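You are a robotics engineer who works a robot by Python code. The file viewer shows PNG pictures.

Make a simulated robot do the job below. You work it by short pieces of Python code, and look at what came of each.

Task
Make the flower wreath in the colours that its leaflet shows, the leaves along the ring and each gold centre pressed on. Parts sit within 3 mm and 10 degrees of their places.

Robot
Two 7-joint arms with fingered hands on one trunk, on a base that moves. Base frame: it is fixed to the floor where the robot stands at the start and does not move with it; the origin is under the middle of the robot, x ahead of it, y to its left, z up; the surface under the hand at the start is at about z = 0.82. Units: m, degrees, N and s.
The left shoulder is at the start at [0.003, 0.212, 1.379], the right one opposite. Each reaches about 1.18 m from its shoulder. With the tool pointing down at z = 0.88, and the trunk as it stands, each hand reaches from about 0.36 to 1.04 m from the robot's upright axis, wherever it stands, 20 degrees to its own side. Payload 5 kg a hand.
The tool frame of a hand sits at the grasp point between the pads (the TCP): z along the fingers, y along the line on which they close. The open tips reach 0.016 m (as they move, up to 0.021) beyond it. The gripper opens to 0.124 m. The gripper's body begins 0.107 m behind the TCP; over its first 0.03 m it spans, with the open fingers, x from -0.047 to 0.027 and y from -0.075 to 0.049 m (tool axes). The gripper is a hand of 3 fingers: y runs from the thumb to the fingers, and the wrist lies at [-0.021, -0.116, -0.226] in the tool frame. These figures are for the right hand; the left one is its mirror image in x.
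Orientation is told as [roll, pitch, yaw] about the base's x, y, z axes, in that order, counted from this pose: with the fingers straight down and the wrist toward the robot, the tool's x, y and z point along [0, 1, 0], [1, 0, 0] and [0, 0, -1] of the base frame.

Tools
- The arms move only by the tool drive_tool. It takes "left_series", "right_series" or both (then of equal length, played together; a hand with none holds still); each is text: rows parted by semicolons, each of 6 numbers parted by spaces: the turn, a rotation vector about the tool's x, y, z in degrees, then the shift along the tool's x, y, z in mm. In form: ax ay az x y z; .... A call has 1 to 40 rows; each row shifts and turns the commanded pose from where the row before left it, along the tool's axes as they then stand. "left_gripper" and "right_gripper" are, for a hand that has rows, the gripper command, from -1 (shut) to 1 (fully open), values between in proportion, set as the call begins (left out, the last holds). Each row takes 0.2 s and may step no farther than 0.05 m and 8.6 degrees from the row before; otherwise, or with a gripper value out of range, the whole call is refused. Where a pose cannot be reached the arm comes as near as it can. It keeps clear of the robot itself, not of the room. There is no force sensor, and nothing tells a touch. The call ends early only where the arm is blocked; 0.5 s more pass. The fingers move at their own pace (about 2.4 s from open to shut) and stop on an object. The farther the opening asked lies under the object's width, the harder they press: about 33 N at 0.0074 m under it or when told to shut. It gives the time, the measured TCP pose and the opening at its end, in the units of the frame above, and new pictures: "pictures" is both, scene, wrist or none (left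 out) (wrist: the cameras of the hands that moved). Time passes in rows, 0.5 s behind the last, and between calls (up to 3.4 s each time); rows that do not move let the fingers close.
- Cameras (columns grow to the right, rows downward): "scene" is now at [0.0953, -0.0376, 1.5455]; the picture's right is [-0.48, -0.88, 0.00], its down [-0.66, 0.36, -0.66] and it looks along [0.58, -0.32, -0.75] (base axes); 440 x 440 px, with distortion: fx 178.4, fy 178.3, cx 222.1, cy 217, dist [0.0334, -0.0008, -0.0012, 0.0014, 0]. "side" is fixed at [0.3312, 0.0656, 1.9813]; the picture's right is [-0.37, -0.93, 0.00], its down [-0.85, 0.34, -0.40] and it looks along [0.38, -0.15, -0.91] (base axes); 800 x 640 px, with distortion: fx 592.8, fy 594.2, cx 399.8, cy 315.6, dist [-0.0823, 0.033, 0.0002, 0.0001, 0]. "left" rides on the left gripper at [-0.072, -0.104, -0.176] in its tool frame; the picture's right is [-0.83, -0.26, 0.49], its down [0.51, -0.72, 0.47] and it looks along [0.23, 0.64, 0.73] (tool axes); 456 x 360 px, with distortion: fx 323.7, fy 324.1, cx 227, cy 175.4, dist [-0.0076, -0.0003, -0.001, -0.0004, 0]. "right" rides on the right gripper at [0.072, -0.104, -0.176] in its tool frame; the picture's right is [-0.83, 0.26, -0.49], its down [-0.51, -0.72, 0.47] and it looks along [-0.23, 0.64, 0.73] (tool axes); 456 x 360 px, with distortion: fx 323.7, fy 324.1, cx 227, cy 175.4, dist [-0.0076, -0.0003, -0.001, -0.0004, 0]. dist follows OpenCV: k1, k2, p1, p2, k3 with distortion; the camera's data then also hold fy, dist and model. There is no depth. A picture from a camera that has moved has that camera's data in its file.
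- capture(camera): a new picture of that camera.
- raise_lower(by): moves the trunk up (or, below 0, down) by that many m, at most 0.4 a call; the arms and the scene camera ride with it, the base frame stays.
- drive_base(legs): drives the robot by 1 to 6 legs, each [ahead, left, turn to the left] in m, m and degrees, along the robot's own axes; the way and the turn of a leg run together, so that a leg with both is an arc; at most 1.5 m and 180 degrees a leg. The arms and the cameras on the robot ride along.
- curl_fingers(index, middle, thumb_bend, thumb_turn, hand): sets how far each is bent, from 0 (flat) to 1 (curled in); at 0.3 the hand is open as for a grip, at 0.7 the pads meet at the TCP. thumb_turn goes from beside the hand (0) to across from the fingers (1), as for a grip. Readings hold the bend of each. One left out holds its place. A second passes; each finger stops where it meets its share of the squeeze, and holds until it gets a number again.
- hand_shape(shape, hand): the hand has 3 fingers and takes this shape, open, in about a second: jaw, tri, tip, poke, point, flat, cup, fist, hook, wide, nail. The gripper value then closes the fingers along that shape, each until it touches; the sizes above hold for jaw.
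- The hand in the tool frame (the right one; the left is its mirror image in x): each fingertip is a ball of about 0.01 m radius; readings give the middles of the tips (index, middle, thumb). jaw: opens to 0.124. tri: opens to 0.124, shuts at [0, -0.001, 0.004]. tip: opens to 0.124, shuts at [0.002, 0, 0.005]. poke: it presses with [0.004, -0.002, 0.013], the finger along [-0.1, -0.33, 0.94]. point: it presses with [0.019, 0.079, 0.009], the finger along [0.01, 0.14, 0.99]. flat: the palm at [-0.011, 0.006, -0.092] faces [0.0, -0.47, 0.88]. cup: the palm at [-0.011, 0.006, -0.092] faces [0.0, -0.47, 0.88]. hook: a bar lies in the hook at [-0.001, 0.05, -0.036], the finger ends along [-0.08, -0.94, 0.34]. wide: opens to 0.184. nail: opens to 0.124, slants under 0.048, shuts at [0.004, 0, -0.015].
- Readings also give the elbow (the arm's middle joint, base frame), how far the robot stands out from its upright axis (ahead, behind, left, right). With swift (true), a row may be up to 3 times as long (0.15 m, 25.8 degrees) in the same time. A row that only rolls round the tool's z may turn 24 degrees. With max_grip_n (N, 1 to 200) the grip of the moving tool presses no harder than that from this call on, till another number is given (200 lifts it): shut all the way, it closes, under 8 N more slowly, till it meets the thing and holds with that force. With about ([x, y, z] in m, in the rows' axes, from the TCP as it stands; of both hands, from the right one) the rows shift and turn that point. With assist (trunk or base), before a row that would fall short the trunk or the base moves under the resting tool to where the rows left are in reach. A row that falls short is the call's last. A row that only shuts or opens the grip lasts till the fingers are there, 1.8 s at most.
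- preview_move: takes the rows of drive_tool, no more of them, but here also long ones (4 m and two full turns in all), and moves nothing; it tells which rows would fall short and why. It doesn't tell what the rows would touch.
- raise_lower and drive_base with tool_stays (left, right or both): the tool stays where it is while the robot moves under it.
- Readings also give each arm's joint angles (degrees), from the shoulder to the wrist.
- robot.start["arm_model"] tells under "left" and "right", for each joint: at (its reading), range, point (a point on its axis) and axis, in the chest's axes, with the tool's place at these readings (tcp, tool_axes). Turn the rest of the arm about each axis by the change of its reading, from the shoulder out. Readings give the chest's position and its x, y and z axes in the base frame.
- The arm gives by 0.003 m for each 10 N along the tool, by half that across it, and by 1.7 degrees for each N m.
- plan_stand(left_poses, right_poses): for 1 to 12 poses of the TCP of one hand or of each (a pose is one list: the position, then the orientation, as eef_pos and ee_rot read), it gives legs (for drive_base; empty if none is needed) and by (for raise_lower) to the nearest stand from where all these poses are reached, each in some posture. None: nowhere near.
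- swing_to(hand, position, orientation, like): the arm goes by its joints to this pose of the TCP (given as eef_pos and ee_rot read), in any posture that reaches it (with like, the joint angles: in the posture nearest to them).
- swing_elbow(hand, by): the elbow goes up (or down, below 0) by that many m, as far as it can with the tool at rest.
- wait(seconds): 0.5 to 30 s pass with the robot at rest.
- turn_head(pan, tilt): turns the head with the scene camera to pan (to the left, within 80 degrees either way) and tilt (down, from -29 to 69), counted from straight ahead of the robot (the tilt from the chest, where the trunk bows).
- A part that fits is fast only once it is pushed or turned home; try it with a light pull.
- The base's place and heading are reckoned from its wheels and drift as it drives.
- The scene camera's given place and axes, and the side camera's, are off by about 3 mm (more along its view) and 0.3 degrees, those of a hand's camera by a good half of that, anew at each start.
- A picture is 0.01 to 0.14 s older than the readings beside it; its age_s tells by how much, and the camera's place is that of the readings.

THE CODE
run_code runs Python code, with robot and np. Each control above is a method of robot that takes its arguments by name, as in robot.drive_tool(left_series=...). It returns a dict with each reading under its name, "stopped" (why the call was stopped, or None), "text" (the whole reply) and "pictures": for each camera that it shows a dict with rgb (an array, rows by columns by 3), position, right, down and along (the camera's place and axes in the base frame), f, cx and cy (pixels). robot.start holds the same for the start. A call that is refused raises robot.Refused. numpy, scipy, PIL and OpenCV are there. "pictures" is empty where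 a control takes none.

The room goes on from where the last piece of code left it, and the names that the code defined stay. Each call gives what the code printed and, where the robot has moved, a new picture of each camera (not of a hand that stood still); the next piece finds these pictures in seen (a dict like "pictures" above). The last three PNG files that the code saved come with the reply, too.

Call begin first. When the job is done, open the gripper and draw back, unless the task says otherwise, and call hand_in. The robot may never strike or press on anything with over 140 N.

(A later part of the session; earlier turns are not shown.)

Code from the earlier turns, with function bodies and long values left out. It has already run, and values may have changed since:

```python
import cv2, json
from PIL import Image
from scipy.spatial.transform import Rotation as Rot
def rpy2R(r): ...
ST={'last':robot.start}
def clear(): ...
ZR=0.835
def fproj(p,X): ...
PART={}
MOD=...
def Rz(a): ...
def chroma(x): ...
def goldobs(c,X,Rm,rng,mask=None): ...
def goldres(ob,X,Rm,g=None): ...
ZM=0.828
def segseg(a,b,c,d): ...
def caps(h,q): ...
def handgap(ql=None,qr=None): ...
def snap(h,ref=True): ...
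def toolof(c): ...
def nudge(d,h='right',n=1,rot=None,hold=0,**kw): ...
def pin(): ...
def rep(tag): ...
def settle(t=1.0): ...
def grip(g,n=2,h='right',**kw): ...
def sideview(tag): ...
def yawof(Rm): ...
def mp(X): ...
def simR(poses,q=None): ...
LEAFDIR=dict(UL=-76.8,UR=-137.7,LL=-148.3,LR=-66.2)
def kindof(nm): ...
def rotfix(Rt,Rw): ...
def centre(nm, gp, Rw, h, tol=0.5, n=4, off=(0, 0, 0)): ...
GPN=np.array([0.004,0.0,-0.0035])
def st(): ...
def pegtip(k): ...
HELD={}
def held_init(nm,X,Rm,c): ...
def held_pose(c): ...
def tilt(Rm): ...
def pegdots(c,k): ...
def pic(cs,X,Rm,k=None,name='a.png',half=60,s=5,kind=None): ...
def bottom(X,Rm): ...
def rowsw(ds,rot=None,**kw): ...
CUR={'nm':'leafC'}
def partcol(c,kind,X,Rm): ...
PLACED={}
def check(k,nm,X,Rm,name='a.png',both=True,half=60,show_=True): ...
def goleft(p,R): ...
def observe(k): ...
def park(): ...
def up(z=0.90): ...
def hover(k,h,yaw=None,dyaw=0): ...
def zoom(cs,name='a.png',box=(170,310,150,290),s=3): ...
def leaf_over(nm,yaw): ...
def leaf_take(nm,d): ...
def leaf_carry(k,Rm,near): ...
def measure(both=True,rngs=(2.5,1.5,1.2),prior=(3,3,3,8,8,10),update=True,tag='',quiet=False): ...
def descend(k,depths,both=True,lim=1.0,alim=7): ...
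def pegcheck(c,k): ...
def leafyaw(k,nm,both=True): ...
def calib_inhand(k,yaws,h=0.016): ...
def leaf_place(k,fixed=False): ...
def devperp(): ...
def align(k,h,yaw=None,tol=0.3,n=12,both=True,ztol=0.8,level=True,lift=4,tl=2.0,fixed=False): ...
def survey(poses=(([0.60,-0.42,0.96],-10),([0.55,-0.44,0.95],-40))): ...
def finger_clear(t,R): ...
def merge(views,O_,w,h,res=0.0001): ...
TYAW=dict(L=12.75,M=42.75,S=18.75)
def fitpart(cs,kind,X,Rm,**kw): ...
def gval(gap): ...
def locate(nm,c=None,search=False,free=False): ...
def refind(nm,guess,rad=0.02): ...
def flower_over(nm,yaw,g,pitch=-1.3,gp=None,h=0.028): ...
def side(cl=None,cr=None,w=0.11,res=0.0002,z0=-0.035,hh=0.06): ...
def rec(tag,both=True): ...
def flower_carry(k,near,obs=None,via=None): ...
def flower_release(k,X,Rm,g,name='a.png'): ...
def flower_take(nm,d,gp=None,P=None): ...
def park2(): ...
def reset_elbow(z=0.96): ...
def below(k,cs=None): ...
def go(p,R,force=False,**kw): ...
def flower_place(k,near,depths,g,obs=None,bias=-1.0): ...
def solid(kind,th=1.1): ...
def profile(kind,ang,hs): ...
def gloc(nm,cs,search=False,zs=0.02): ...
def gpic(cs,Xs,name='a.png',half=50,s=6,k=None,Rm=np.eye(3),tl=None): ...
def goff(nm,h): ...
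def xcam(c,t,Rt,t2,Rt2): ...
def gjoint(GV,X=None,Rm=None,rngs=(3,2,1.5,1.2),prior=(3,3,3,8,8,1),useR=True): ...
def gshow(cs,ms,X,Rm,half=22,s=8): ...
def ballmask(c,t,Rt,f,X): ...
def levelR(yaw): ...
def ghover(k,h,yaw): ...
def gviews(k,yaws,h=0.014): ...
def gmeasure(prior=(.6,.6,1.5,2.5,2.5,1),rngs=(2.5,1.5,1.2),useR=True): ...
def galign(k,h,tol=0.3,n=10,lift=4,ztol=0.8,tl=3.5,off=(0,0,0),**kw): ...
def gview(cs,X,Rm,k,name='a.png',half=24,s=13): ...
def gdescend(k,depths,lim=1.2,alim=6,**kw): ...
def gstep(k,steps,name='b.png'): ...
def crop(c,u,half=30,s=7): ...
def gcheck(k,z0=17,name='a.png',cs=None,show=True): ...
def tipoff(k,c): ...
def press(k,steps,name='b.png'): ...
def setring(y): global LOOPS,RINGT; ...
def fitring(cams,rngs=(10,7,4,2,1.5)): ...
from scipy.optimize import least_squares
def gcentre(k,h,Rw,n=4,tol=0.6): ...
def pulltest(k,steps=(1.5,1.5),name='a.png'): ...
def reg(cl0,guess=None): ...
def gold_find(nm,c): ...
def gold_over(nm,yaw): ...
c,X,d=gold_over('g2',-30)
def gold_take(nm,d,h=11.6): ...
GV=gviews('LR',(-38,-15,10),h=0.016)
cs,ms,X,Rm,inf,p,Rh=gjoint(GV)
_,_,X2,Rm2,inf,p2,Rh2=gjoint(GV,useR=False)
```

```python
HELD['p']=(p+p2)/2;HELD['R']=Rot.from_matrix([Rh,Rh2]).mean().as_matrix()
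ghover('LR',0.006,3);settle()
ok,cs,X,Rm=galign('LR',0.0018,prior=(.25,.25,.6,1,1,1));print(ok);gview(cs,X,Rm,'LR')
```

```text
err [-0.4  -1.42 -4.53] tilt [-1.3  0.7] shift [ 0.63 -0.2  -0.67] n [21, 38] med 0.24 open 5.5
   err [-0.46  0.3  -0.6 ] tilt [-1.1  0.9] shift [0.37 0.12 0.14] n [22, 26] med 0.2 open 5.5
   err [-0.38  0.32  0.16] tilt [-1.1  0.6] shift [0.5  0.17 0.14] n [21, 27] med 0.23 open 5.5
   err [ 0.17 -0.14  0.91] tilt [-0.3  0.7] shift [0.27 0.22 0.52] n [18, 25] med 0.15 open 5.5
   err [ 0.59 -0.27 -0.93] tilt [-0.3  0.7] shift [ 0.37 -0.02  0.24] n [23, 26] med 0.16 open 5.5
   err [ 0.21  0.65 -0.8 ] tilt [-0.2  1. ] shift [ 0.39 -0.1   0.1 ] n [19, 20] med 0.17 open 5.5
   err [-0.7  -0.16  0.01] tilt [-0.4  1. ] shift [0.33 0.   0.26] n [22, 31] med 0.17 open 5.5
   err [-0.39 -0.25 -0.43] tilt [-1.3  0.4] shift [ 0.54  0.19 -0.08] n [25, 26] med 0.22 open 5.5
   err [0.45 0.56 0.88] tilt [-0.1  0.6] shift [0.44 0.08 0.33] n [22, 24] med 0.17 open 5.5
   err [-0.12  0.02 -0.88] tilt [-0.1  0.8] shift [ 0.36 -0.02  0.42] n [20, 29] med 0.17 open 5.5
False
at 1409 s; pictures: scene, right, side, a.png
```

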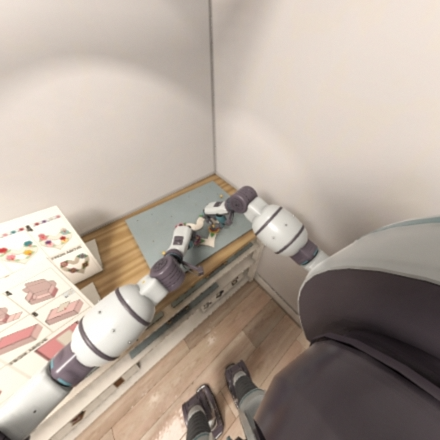

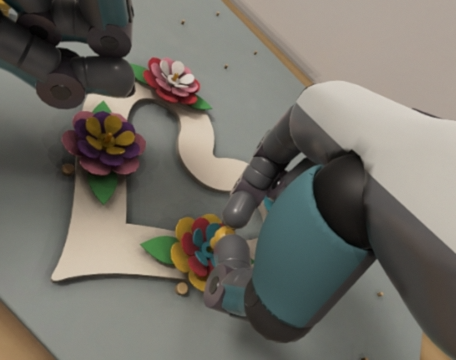

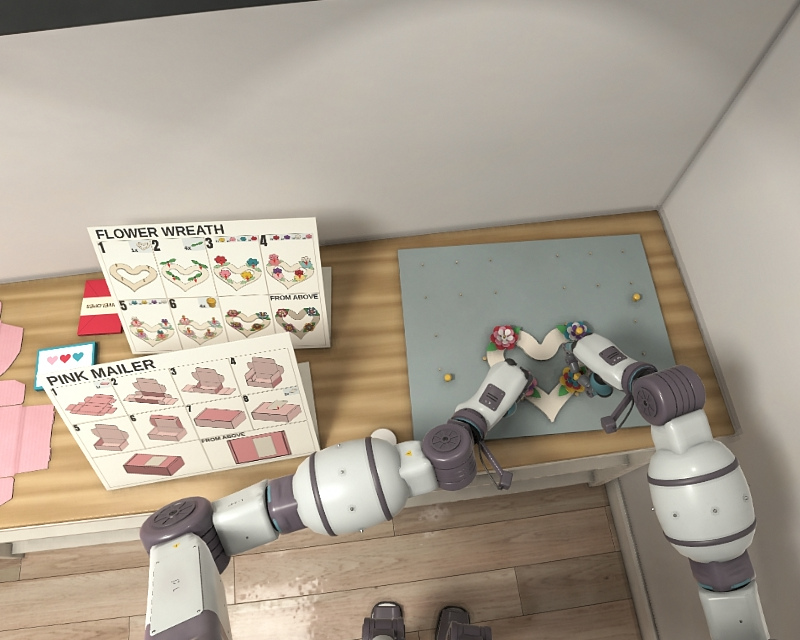

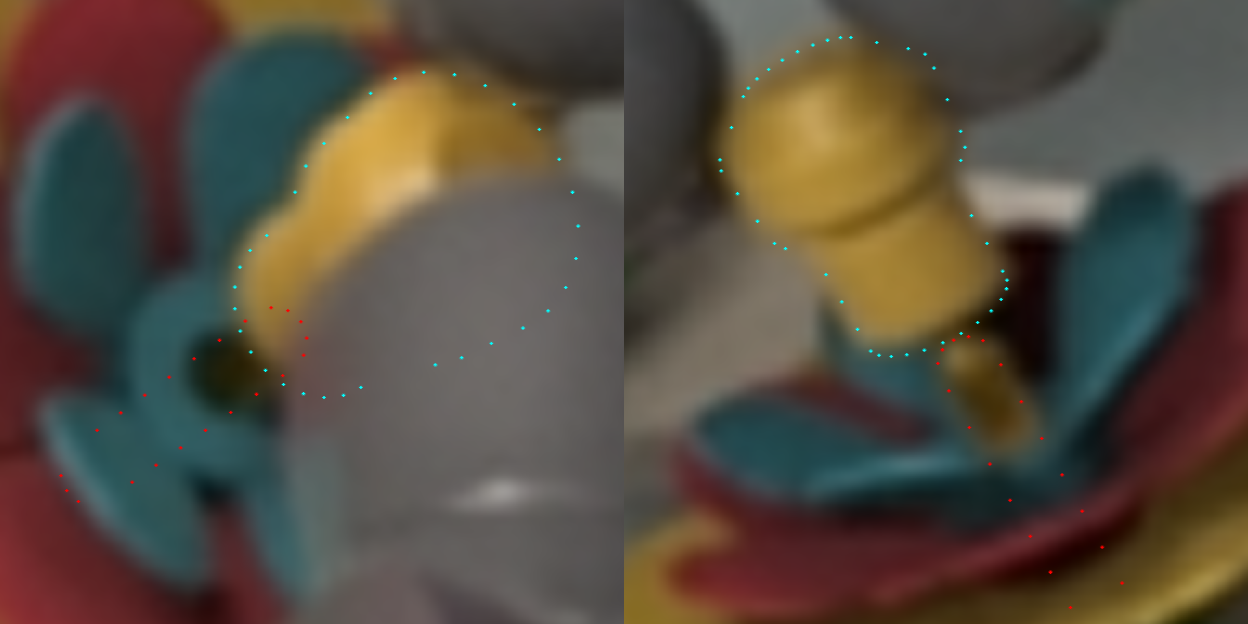

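```python
cs=gstep('LR',[2.5,2,2,1.8])
```

```text
step [0, 0, -2.5] by tool [-0.47  0.28  0.91] tcp z 0.8672 open 0.0055 [[5.9, 11.9, -14.1], [2.8, -15.5, -17.2]]
  step [0, 0, -2] by tool [-0.81 -0.46 -1.19] tcp z 0.8633 open 0.0056 [[5.9, 11.9, -14.1], [2.8, -15.5, -17.2]]
  step [0, 0, -2] by tool [-0.07 -0.47 -4.12] tcp z 0.8614 open 0.0056 [[5.9, 11.9, -14.1], [2.8, -15.5, -17.2]]
  step [0, 0, -1.8] by tool [-0.14 -0.49 -5.95] tcp z 0.8596 open 0.0056 [[5.9, 11.9, -14.1], [2.8, -15.5, -17.2]]
at 1414 s; pictures: scene, right, side, b.png
```

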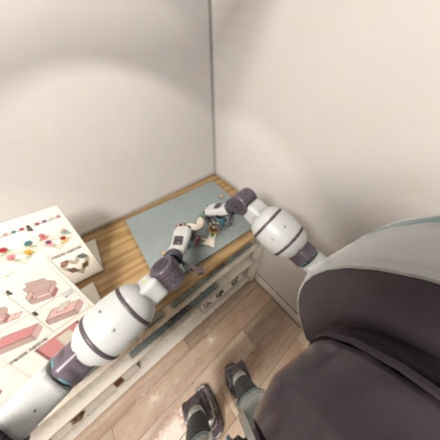

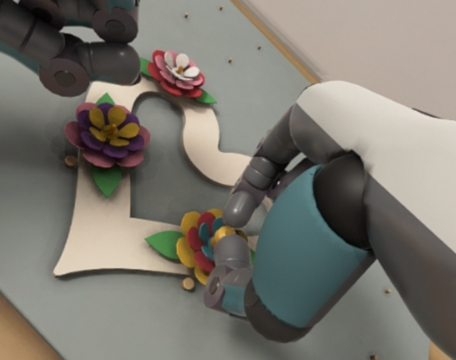

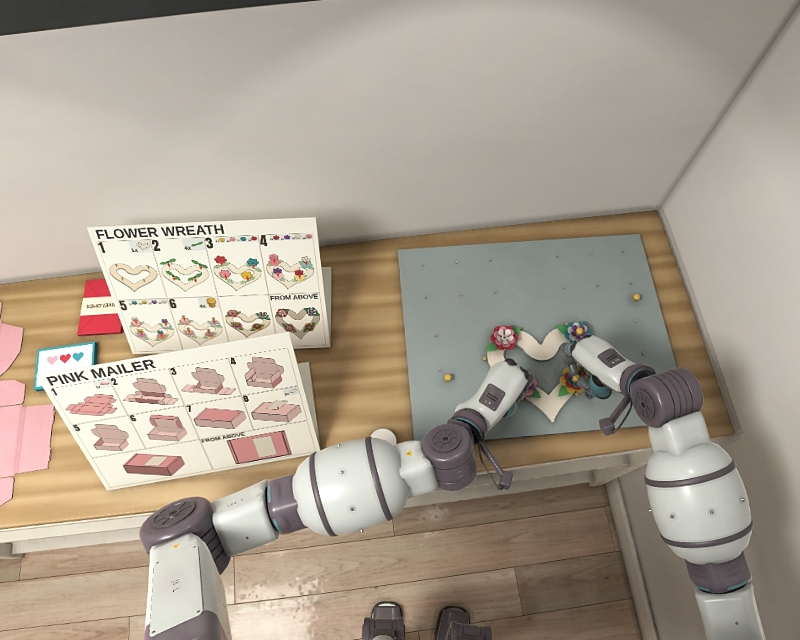

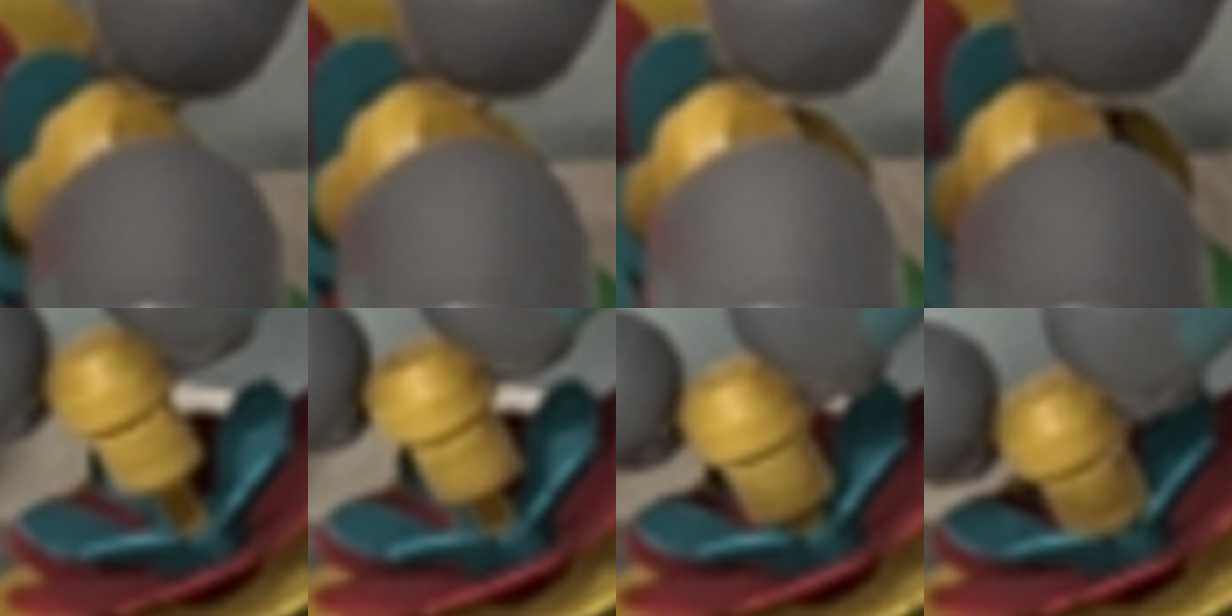

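```python
cl0=snap('left')
def seq(k,steps,name='a.png',half=36,s=3):
    c=snap('left',False);u=fproj(cl0,pegtip(k)+[0,0,-0.004]);ims=[crop(c,u,half,s)]
    for d in steps:
        d=[0,0,d] if np.ndim(d)==0 else d
        nudge(d,n=max(1,int(round(abs(d[2])))));settle(0.8);r=ST['last'];cr=snap('right');t,Rt=toolof(cr)
        print('  ',d,'tool',((t+Rt@GPN-pegtip(k))*1000).round(1),'z',r['right_eef_pos'][2],'open',r['right_opening'],(np.array(r['right_fingertips'])[[0,2]]*1000).round(1).tolist(),'ring',cr['n'])
        ims.append(crop(snap('left',False),u,half,s))
    df=[np.clip(128+2*(i.astype(int)-ims[0]),0,255).astype(np.uint8) for i in ims]
    Image.fromarray(np.vstack([np.hstack(ims),np.hstack(df)])).save(name)
seq('LR',[-1.5,2,2],s=4)
```

```text
[0, 0, -1.5] tool [ 1.3 -1.6  5.4] z 0.8594 open 0.0056 [[5.9, 11.9, -14.1], [2.8, -15.5, -17.2]] ring 154
   [0, 0, 2] tool [ 1.4 -1.6  7.6] z 0.8618 open 0.0056 [[5.9, 11.9, -14.1], [2.8, -15.5, -17.2]] ring 169
   [0, 0, 2] tool [ 1.  -0.9  9.4] z 0.865 open 0.0056 [[5.9, 11.9, -14.1], [2.8, -15.5, -17.2]] ring 159
at 1419 s; pictures: scene, right, side, a.png
```

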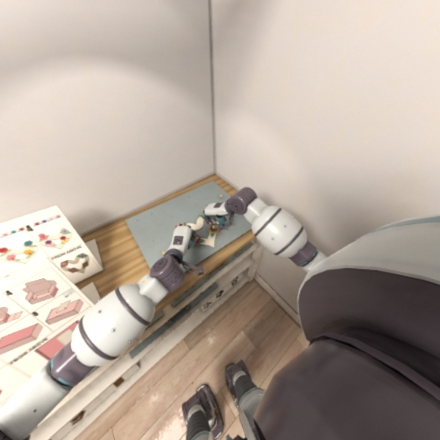

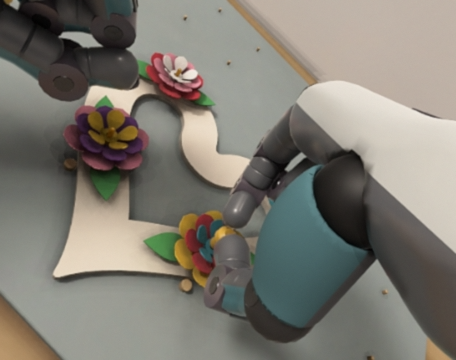

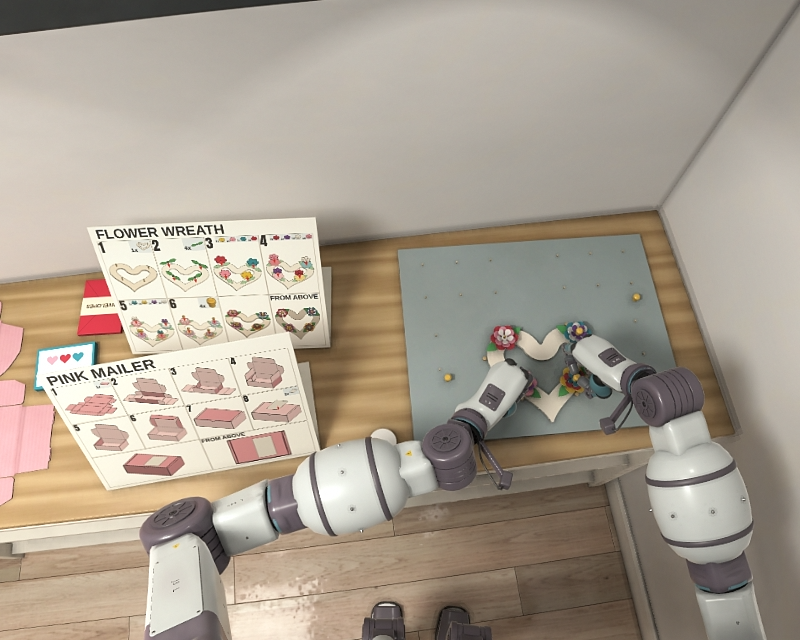

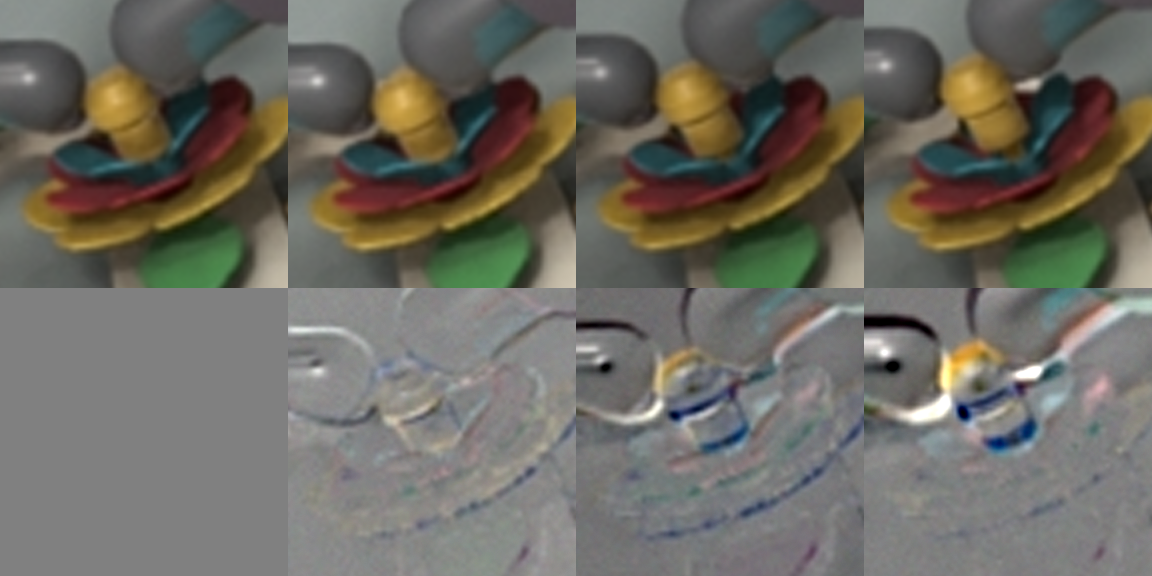

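```python
nudge([0,0,-3.5],n=3);settle(0.6)
grip(-1,2,max_grip_n=8);settle(0.6)
seq('LR',[-1.5,-1.5,-1.5,-1.5],s=3)
```

```text
[0, 0, -1.5] tool [ 1.2 -1.7  5. ] z 0.8592 open 0.0048 [[5.9, 11.9, -14.1], [4.6, -14.9, -16.2]] ring 161
   [0, 0, -1.5] tool [ 1.2 -1.7  5.2] z 0.8592 open 0.0055 [[5.9, 11.9, -14.1], [4.6, -14.9, -16.2]] ring 157
   [0, 0, -1.5] tool [ 1.5 -1.7  4.4] z 0.8577 open 0.0063 [[5.9, 11.9, -14.1], [4.9, -15.2, -16.4]] ring 156
   [0, 0, -1.5] tool [ 1.7 -1.6  4.2] z 0.8574 open 0.0069 [[5.9, 11.9, -14.1], [3.2, -14.7, -16.2]] ring 166
at 1427 s; pictures: scene, right, side, a.png
```

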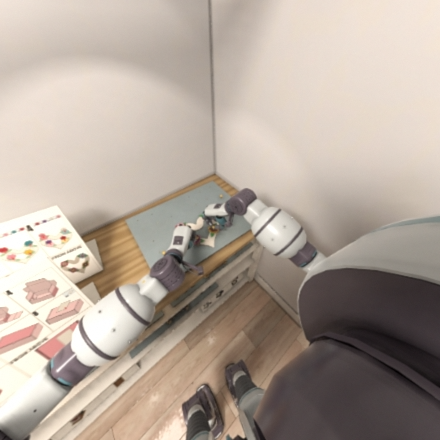

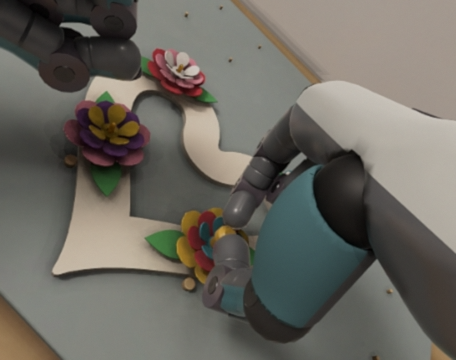

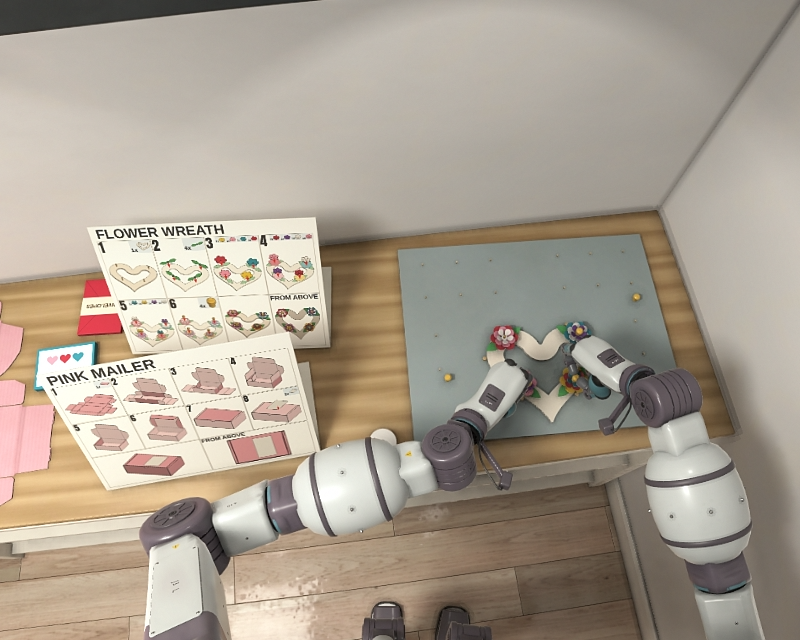

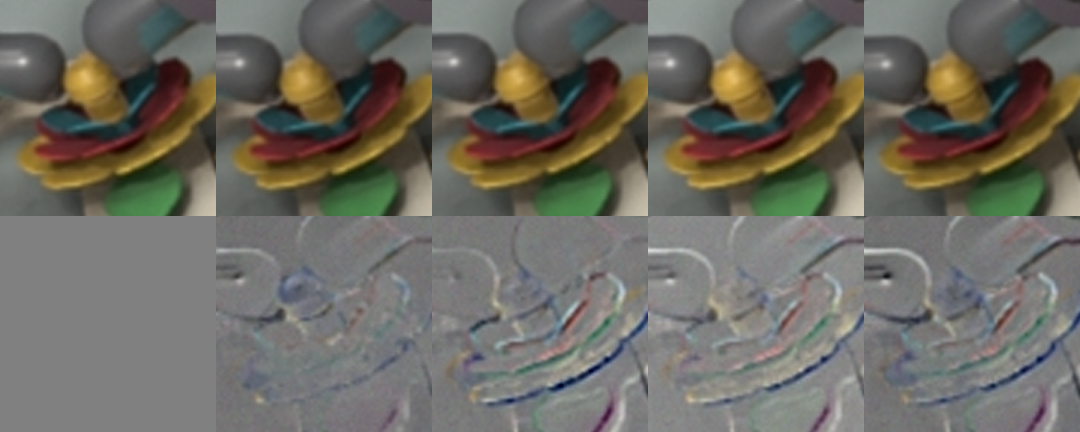

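```python
nudge([0,0,4.5],n=4);settle(0.6);grip(-1,2,max_grip_n=4);settle(0.6)
seq('LR',[0.01,2,1.5,-3.5],s=3)
```

```text
[0, 0, 0.01] tool [ 1.2 -1.2  5.5] z 0.8597 open 0.0054 [[5.9, 11.9, -14.1], [3.0, -14.7, -15.7]] ring 160
   [0, 0, 2] tool [ 1.1 -1.2  6. ] z 0.8595 open 0.0052 [[5.9, 11.9, -14.1], [3.0, -14.7, -15.7]] ring 155
   [0, 0, 1.5] tool [ 0.9 -1.2  6.8] z 0.8614 open 0.0052 [[5.9, 11.9, -14.1], [3.0, -14.7, -15.7]] ring 158
   [0, 0, -3.5] tool [ 1.2 -1.2  5.5] z 0.8589 open 0.0053 [[5.9, 11.9, -14.1], [3.0, -14.7, -15.7]] ring 156
at 1436 s; pictures: scene, side, a.png
```

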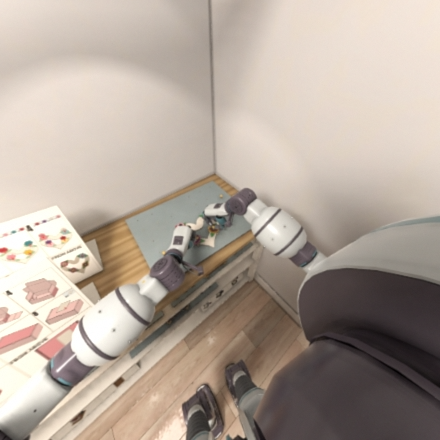

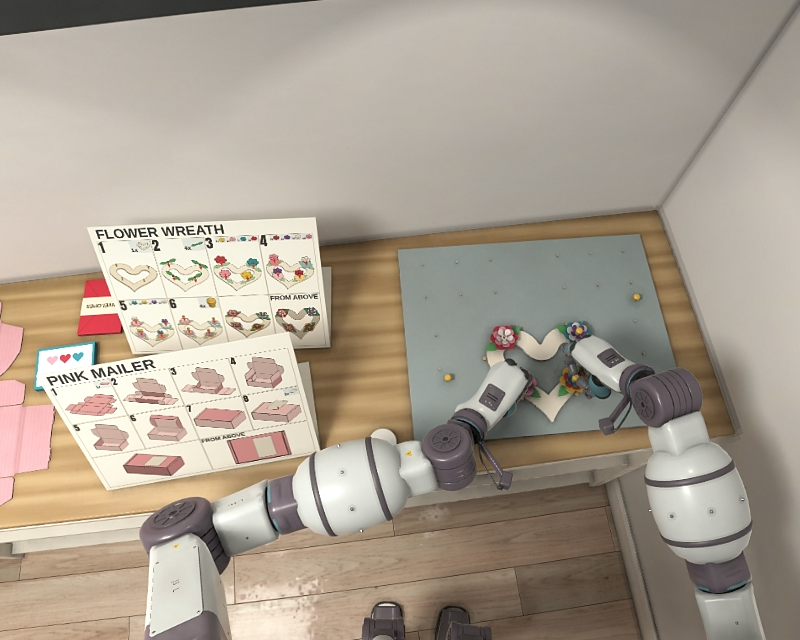

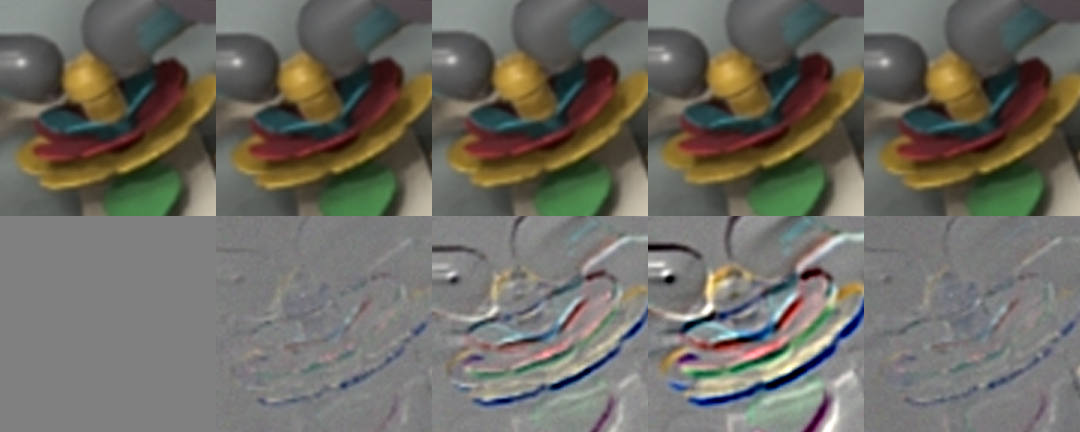

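```python
def gfinish(k):
    grip(-0.68,2);settle(0.6);nudge([0,0,45],n=7);settle(0.8)
    cs=reg(cl0);gcheck(k,cs=cs)
    for nm,(kk,X,Rm) in list(PLACED.items()):
        if kk!=k: continue
        CUR['nm']=nm;kd=nm[0];X,Rm,inf=fitpart(cs,kd,X,Rm,rngs=(3,2,1.5,1.2),prior=(.5,.5,1 if kd!='l' else .3,3,3,15));PLACED[nm]=(k,X,Rm)
        per=180 if kd=='l' else 360/MOD[kd]['n'];tg=LEAFDIR[k] if kd=='l' else TYAW[kd]
        print('  ',nm,'z %.1f yaw error %.1f'%((X[2]-ZR)*1000,(yawof(Rm)-tg+per/2)%per-per/2),tilt(Rm).round(1),inf['n'],inf['med'])
gfinish('LR')
```

```text
ring shift mm/deg [ 0.18  1.41 -0.73] [219] med 0.08
   [(182, array([ 0.47, -0.51,  0.09, -0.04, -0.05,  0.5 ])), (214, array([-1.22, -0.74,  0.36, -0.08,  0.05,  0.44]))] {'UL': [0.9, 0.5], 'UR': [-0.9, 1.1], 'LL': [1.0, 1.8], 'LR': [-0.3, 2.2]}
  gold on LR xy [ 0.11 -0.03] bottom over ring 17.06 tilt [-0.7 -0.2] [36, 49] 0.15 0.08
   leafC z 4.0 yaw error 0.6 [1.  0.2] [11, 17] 0.16
   L_yel z 8.1 yaw error 1.0 [-0.3  0.4] [35, 41] 0.12
   M_red z 11.7 yaw error 5.2 [0.4 0.4] [36, 39] 0.16
   S_teal z 16.4 yaw error -2.3 [-0.3  0.7] [64, 39] 0.2
at 1441 s; pictures: scene, right, side, a.png
```

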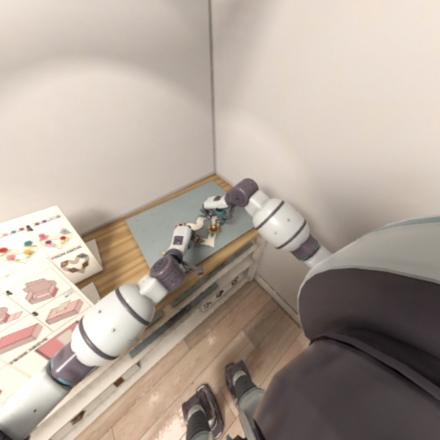

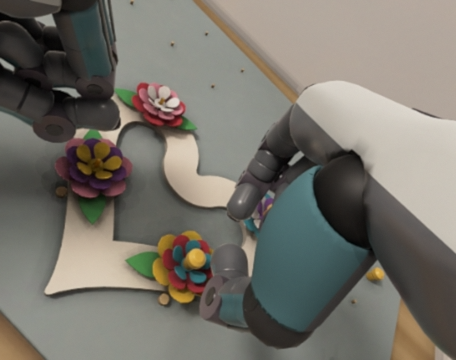

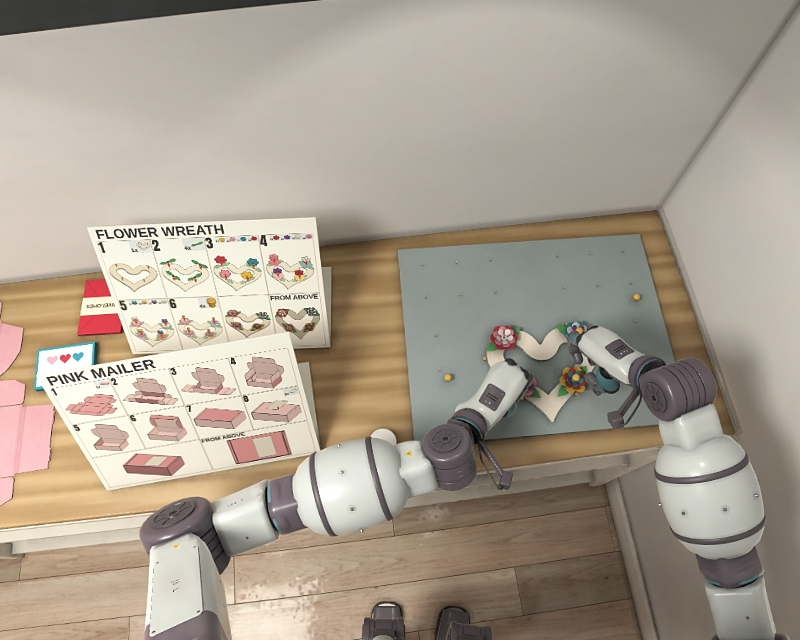

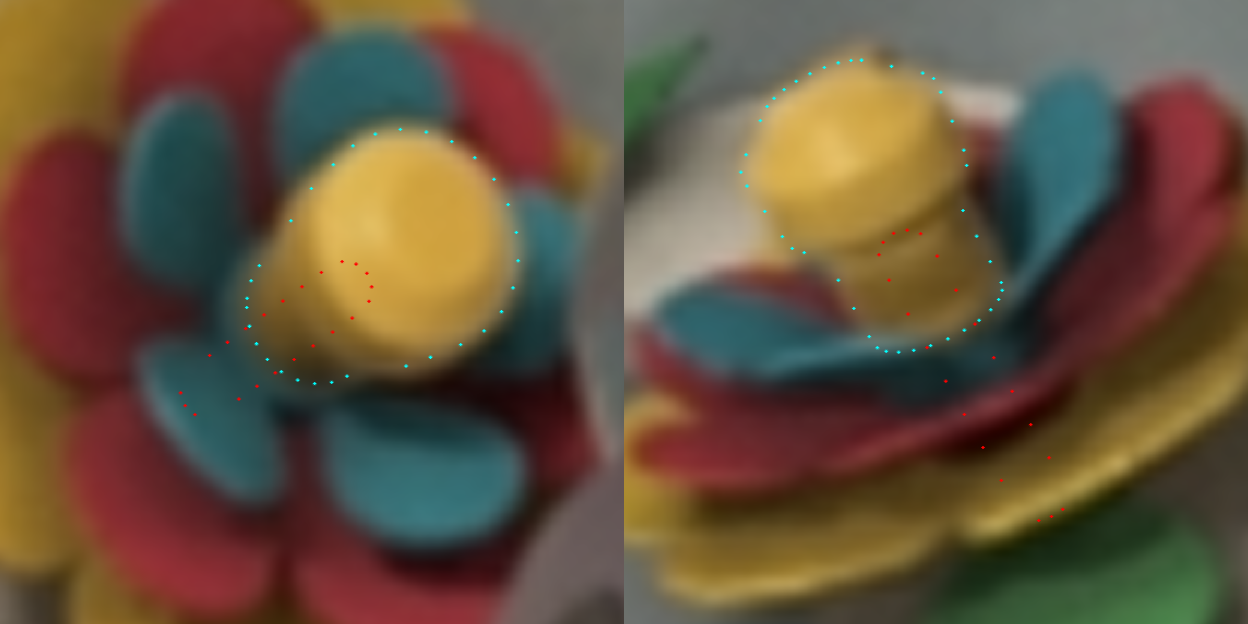

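```python
up(0.91);park();reset_elbow()
c,X,d=gold_over('g1',-45);print(clear())
```

```text
parked [0.5358, -0.0907, 0.9993]
   elbow v -0.303 z 0.969, wrist v -0.235
  blob [186.2 257.8] 237 expected [185.4 261.9]
   g1 [ 654.7111 -608.1839  828.    ] [43] 0.1 ring 0
  pos [0.6514, -0.6102, 0.8538] [0.1, -1.5, -44.8] open 20.2 idx [  5.4  20.2 -15.4] thb [  2.8 -20.2 -16.1]
  to go [ 0.33 -1.14 -1.65] [31] 0.13 ring 0
elbow v -0.310 z 0.995, wrist v -0.388
at 1450 s; pictures: scene, right, left, side, a.png
```

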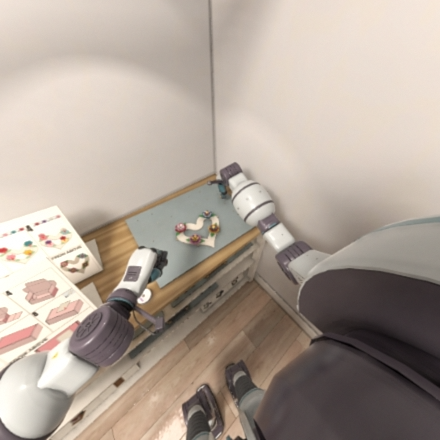

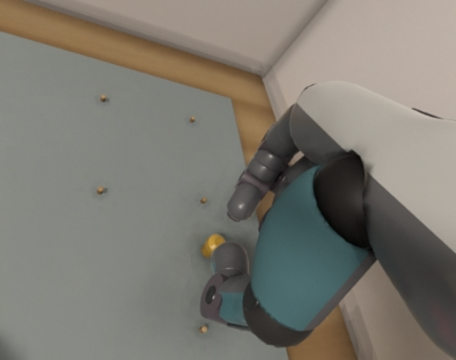

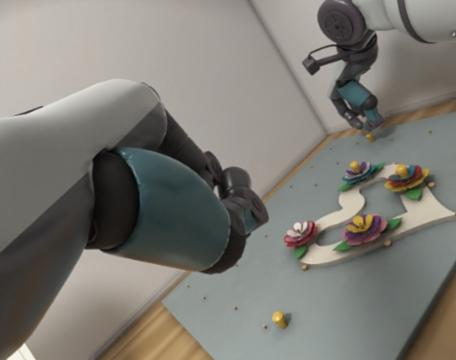

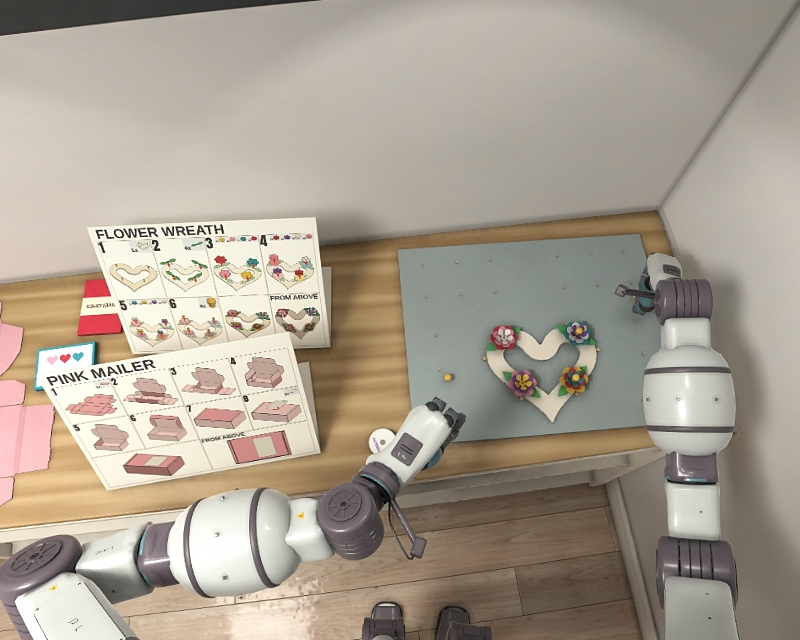

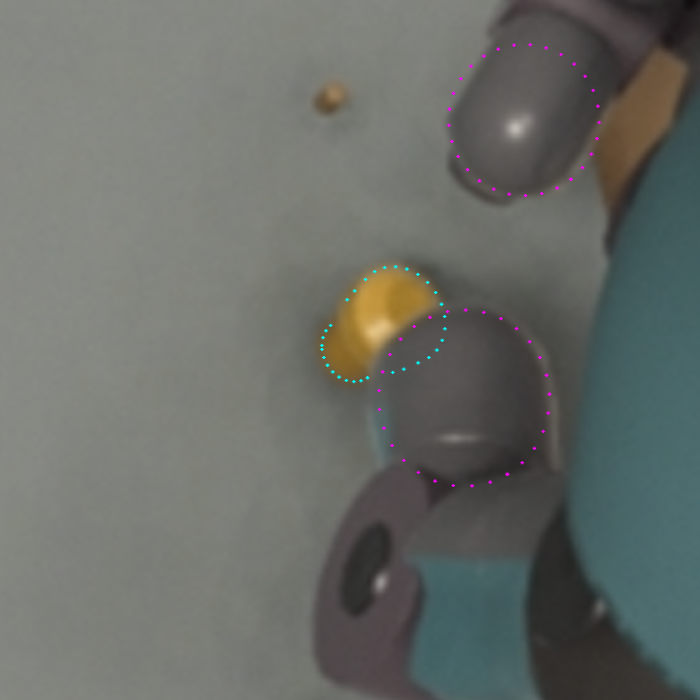

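```python
print(gold_take('g1',d),HELD['p'])
```

```text
to go [ 3.15 -1.09 -5.12] [12] 0.16 ring 0
  to go [-2.82 -0.31 -0.31] [23] 0.11 ring 0
  to go [-1.25  0.88  1.28] [23] 0.14 ring 0
  to go [-0.69 -0.25  0.73] [25] 0.09 ring 0
  pos [0.6506, -0.6123, 0.8353] [0.1, -1.7, -44.7] open 6.1 idx [  6.6  13.3 -14.6] thb [  2.9 -14.6 -16.3]
  pos [0.6519, -0.6117, 0.847] [0.1, -1.7, -44.7] open 5.9 idx [  6.6  13.3 -14.6] thb [  2.9 -14.6 -16.3]
True [ 0.0033 -0.0006  0.0074]
at 1463 s; pictures: scene, right, side, b.png
```

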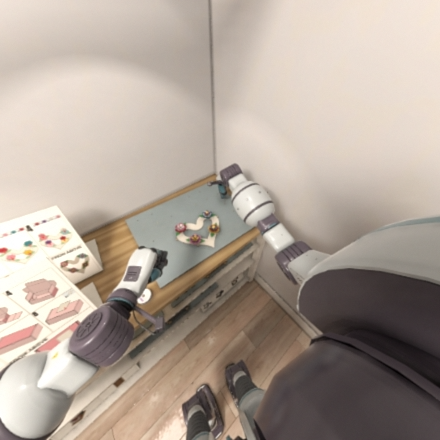

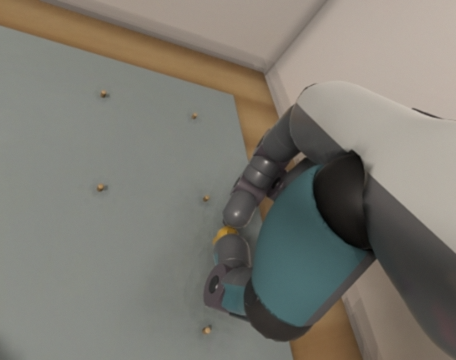

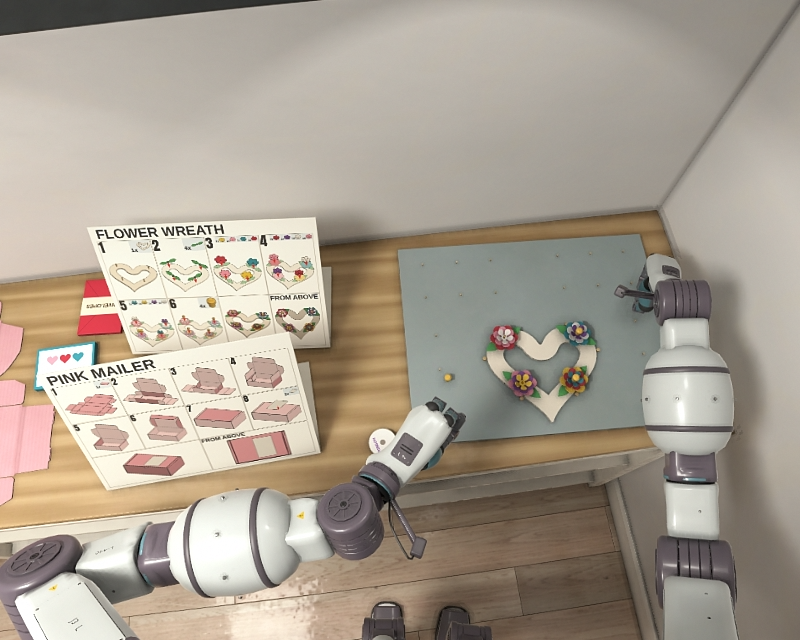

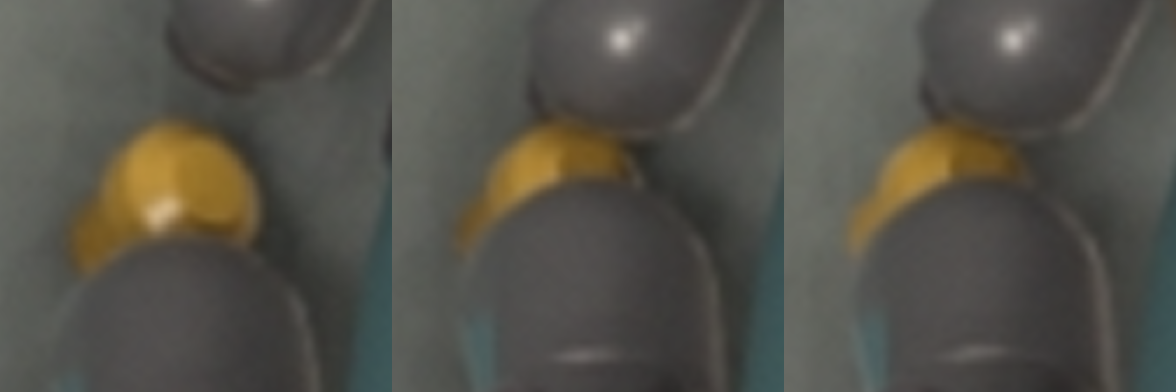

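```python
up(0.91);go([0.62,-0.45,0.915],-30)
hover('LL',0.045,yaw=-15);observe('LL2')
GV=gviews('LL',(-30,-8,15),h=0.018)
cs,ms,X,Rm,inf,p,Rh=gjoint(GV);print(p*1000,tilt(Rm),inf)
_,_,X2,Rm2,inf,p2,Rh2=gjoint(GV,useR=False);print(p2*1000,tilt(Rm2),inf)
Image.fromarray(gshow(cs,ms,X,Rm)).save('a.png');st()
```

```text
left [0.5963, -0.1302, 0.8934] leaflet 0.098 gap 0.098
-30 [137, 167] 0.0059 0.073 elbow v -0.234 z 0.923, wrist v -0.129
-8 [116, 156] 0.0059 0.095 elbow v -0.291 z 0.946, wrist v -0.175
15 [77, 149] 0.0059 0.087 elbow v -0.347 z 0.982, wrist v -0.220
[3.6987 0.1102 7.75  ] [-6.6701  2.2453] {'n': [5, 33, 13, 39, 16, 43], 'med': 0.22, 'sd': array([0.16, 0.12, 0.06, 0.57, 0.76, 1.  ])}
[ 3.8134 -0.2585  8.0407] [-0.183   0.6934] {'n': [32, 42, 49], 'med': 0.23, 'sd': array([0.16, 0.12, 0.07, 0.83, 1.05, 1.  ])}
  pos [0.5726, -0.2894, 0.8844] [0.7, -1.5, 14.8] open 5.9 idx [  6.6  13.3 -14.6] thb [  2.9 -14.6 -16.3]
at 1477 s; pictures: scene, right, left, side, a.png
```

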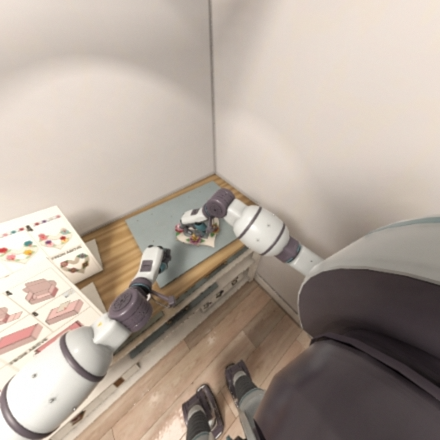

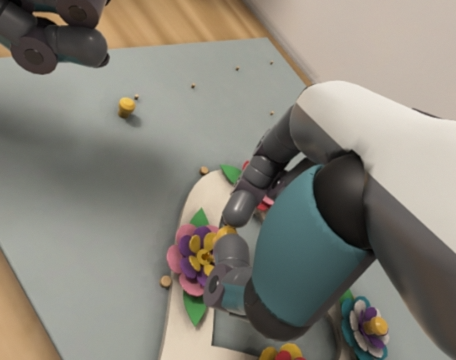

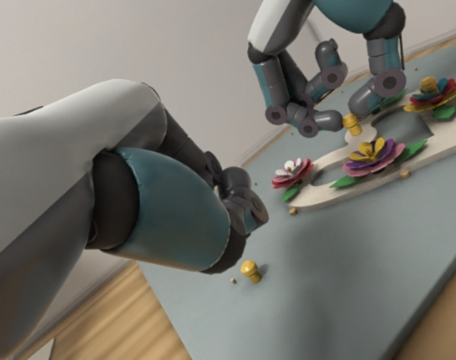

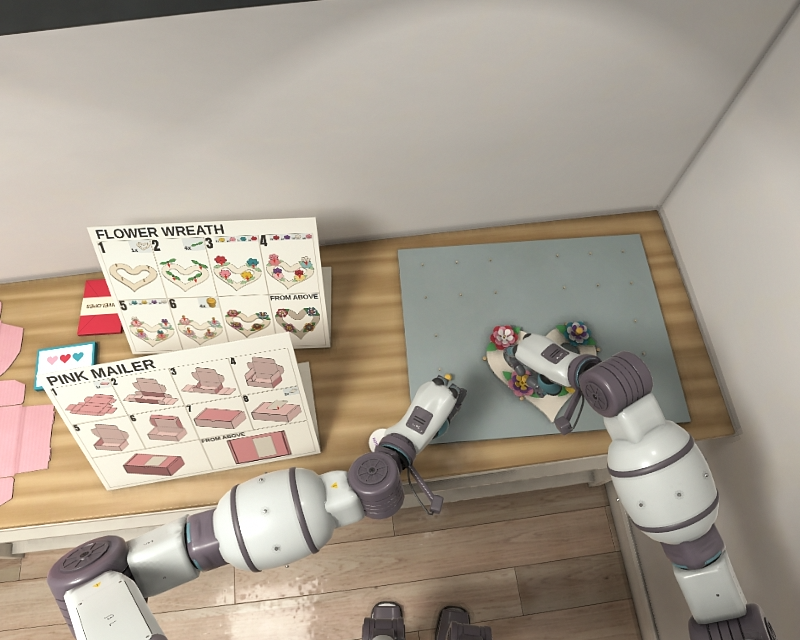

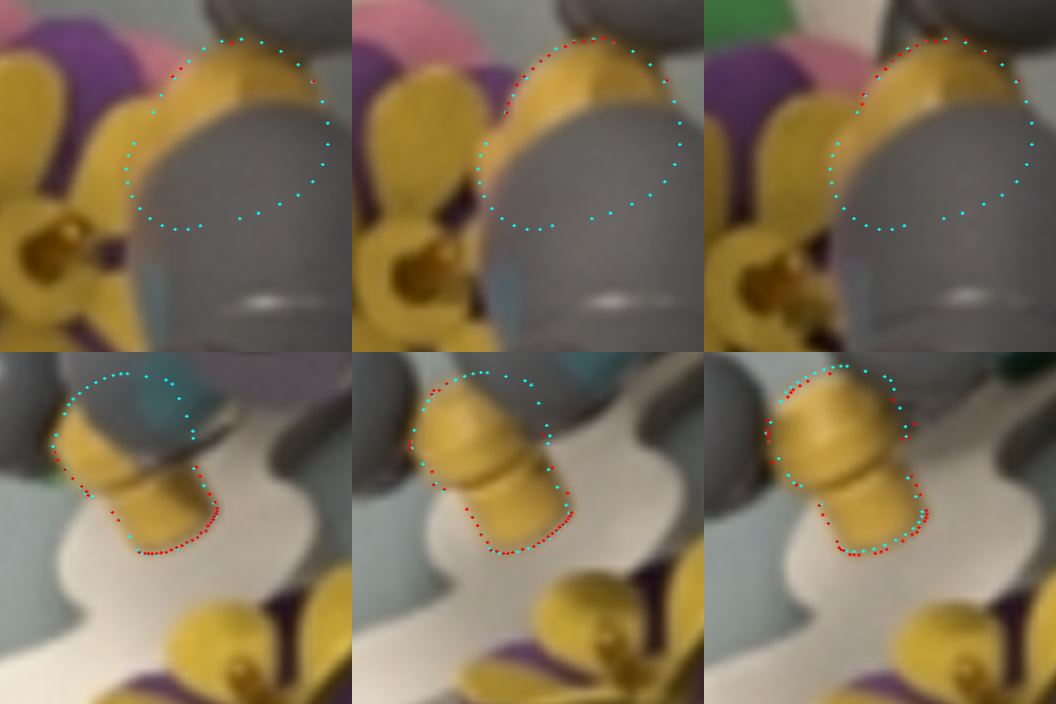

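```python
HELD['p']=(p+p2)/2;HELD['R']=Rot.from_matrix([Rh,Rh2]).mean(weights=[0.3,0.7]).as_matrix()
ghover('LL',0.008,-12);settle()
cs,X,Rm=gmeasure();print(HELD['txt'])
ok,cs,X,Rm=galign('LL',0.0018,prior=(.08,.08,.1,.3,.3,1),ztol=1.0,n=14);print(ok,[c['n'] for c in cs]);gview(cs,X,Rm,'LL')
```

```text
tilt [-0.7  1.5] shift [ 0.13 -0.5  -0.42] n [11, 27] med 0.18 open 5.9
   err [-0.33 -0.64 -5.53] tilt [-0.1  0.3] shift [-0.03 -0.1   0.01] n [12, 25] med 0.24 open 5.9
   err [0.32 0.46 0.57] tilt [-0.2  0.2] shift [-0.08 -0.12  0.05] n [9, 21] med 0.27 open 5.9
   err [0.29 0.5  0.1 ] tilt [-0.1  0.2] shift [-0.08 -0.08  0.  ] n [7, 10] med 0.19 open 5.9
   weak fit or moved
False [107, 110]
at 1485 s; pictures: scene, right, side, a.png
```

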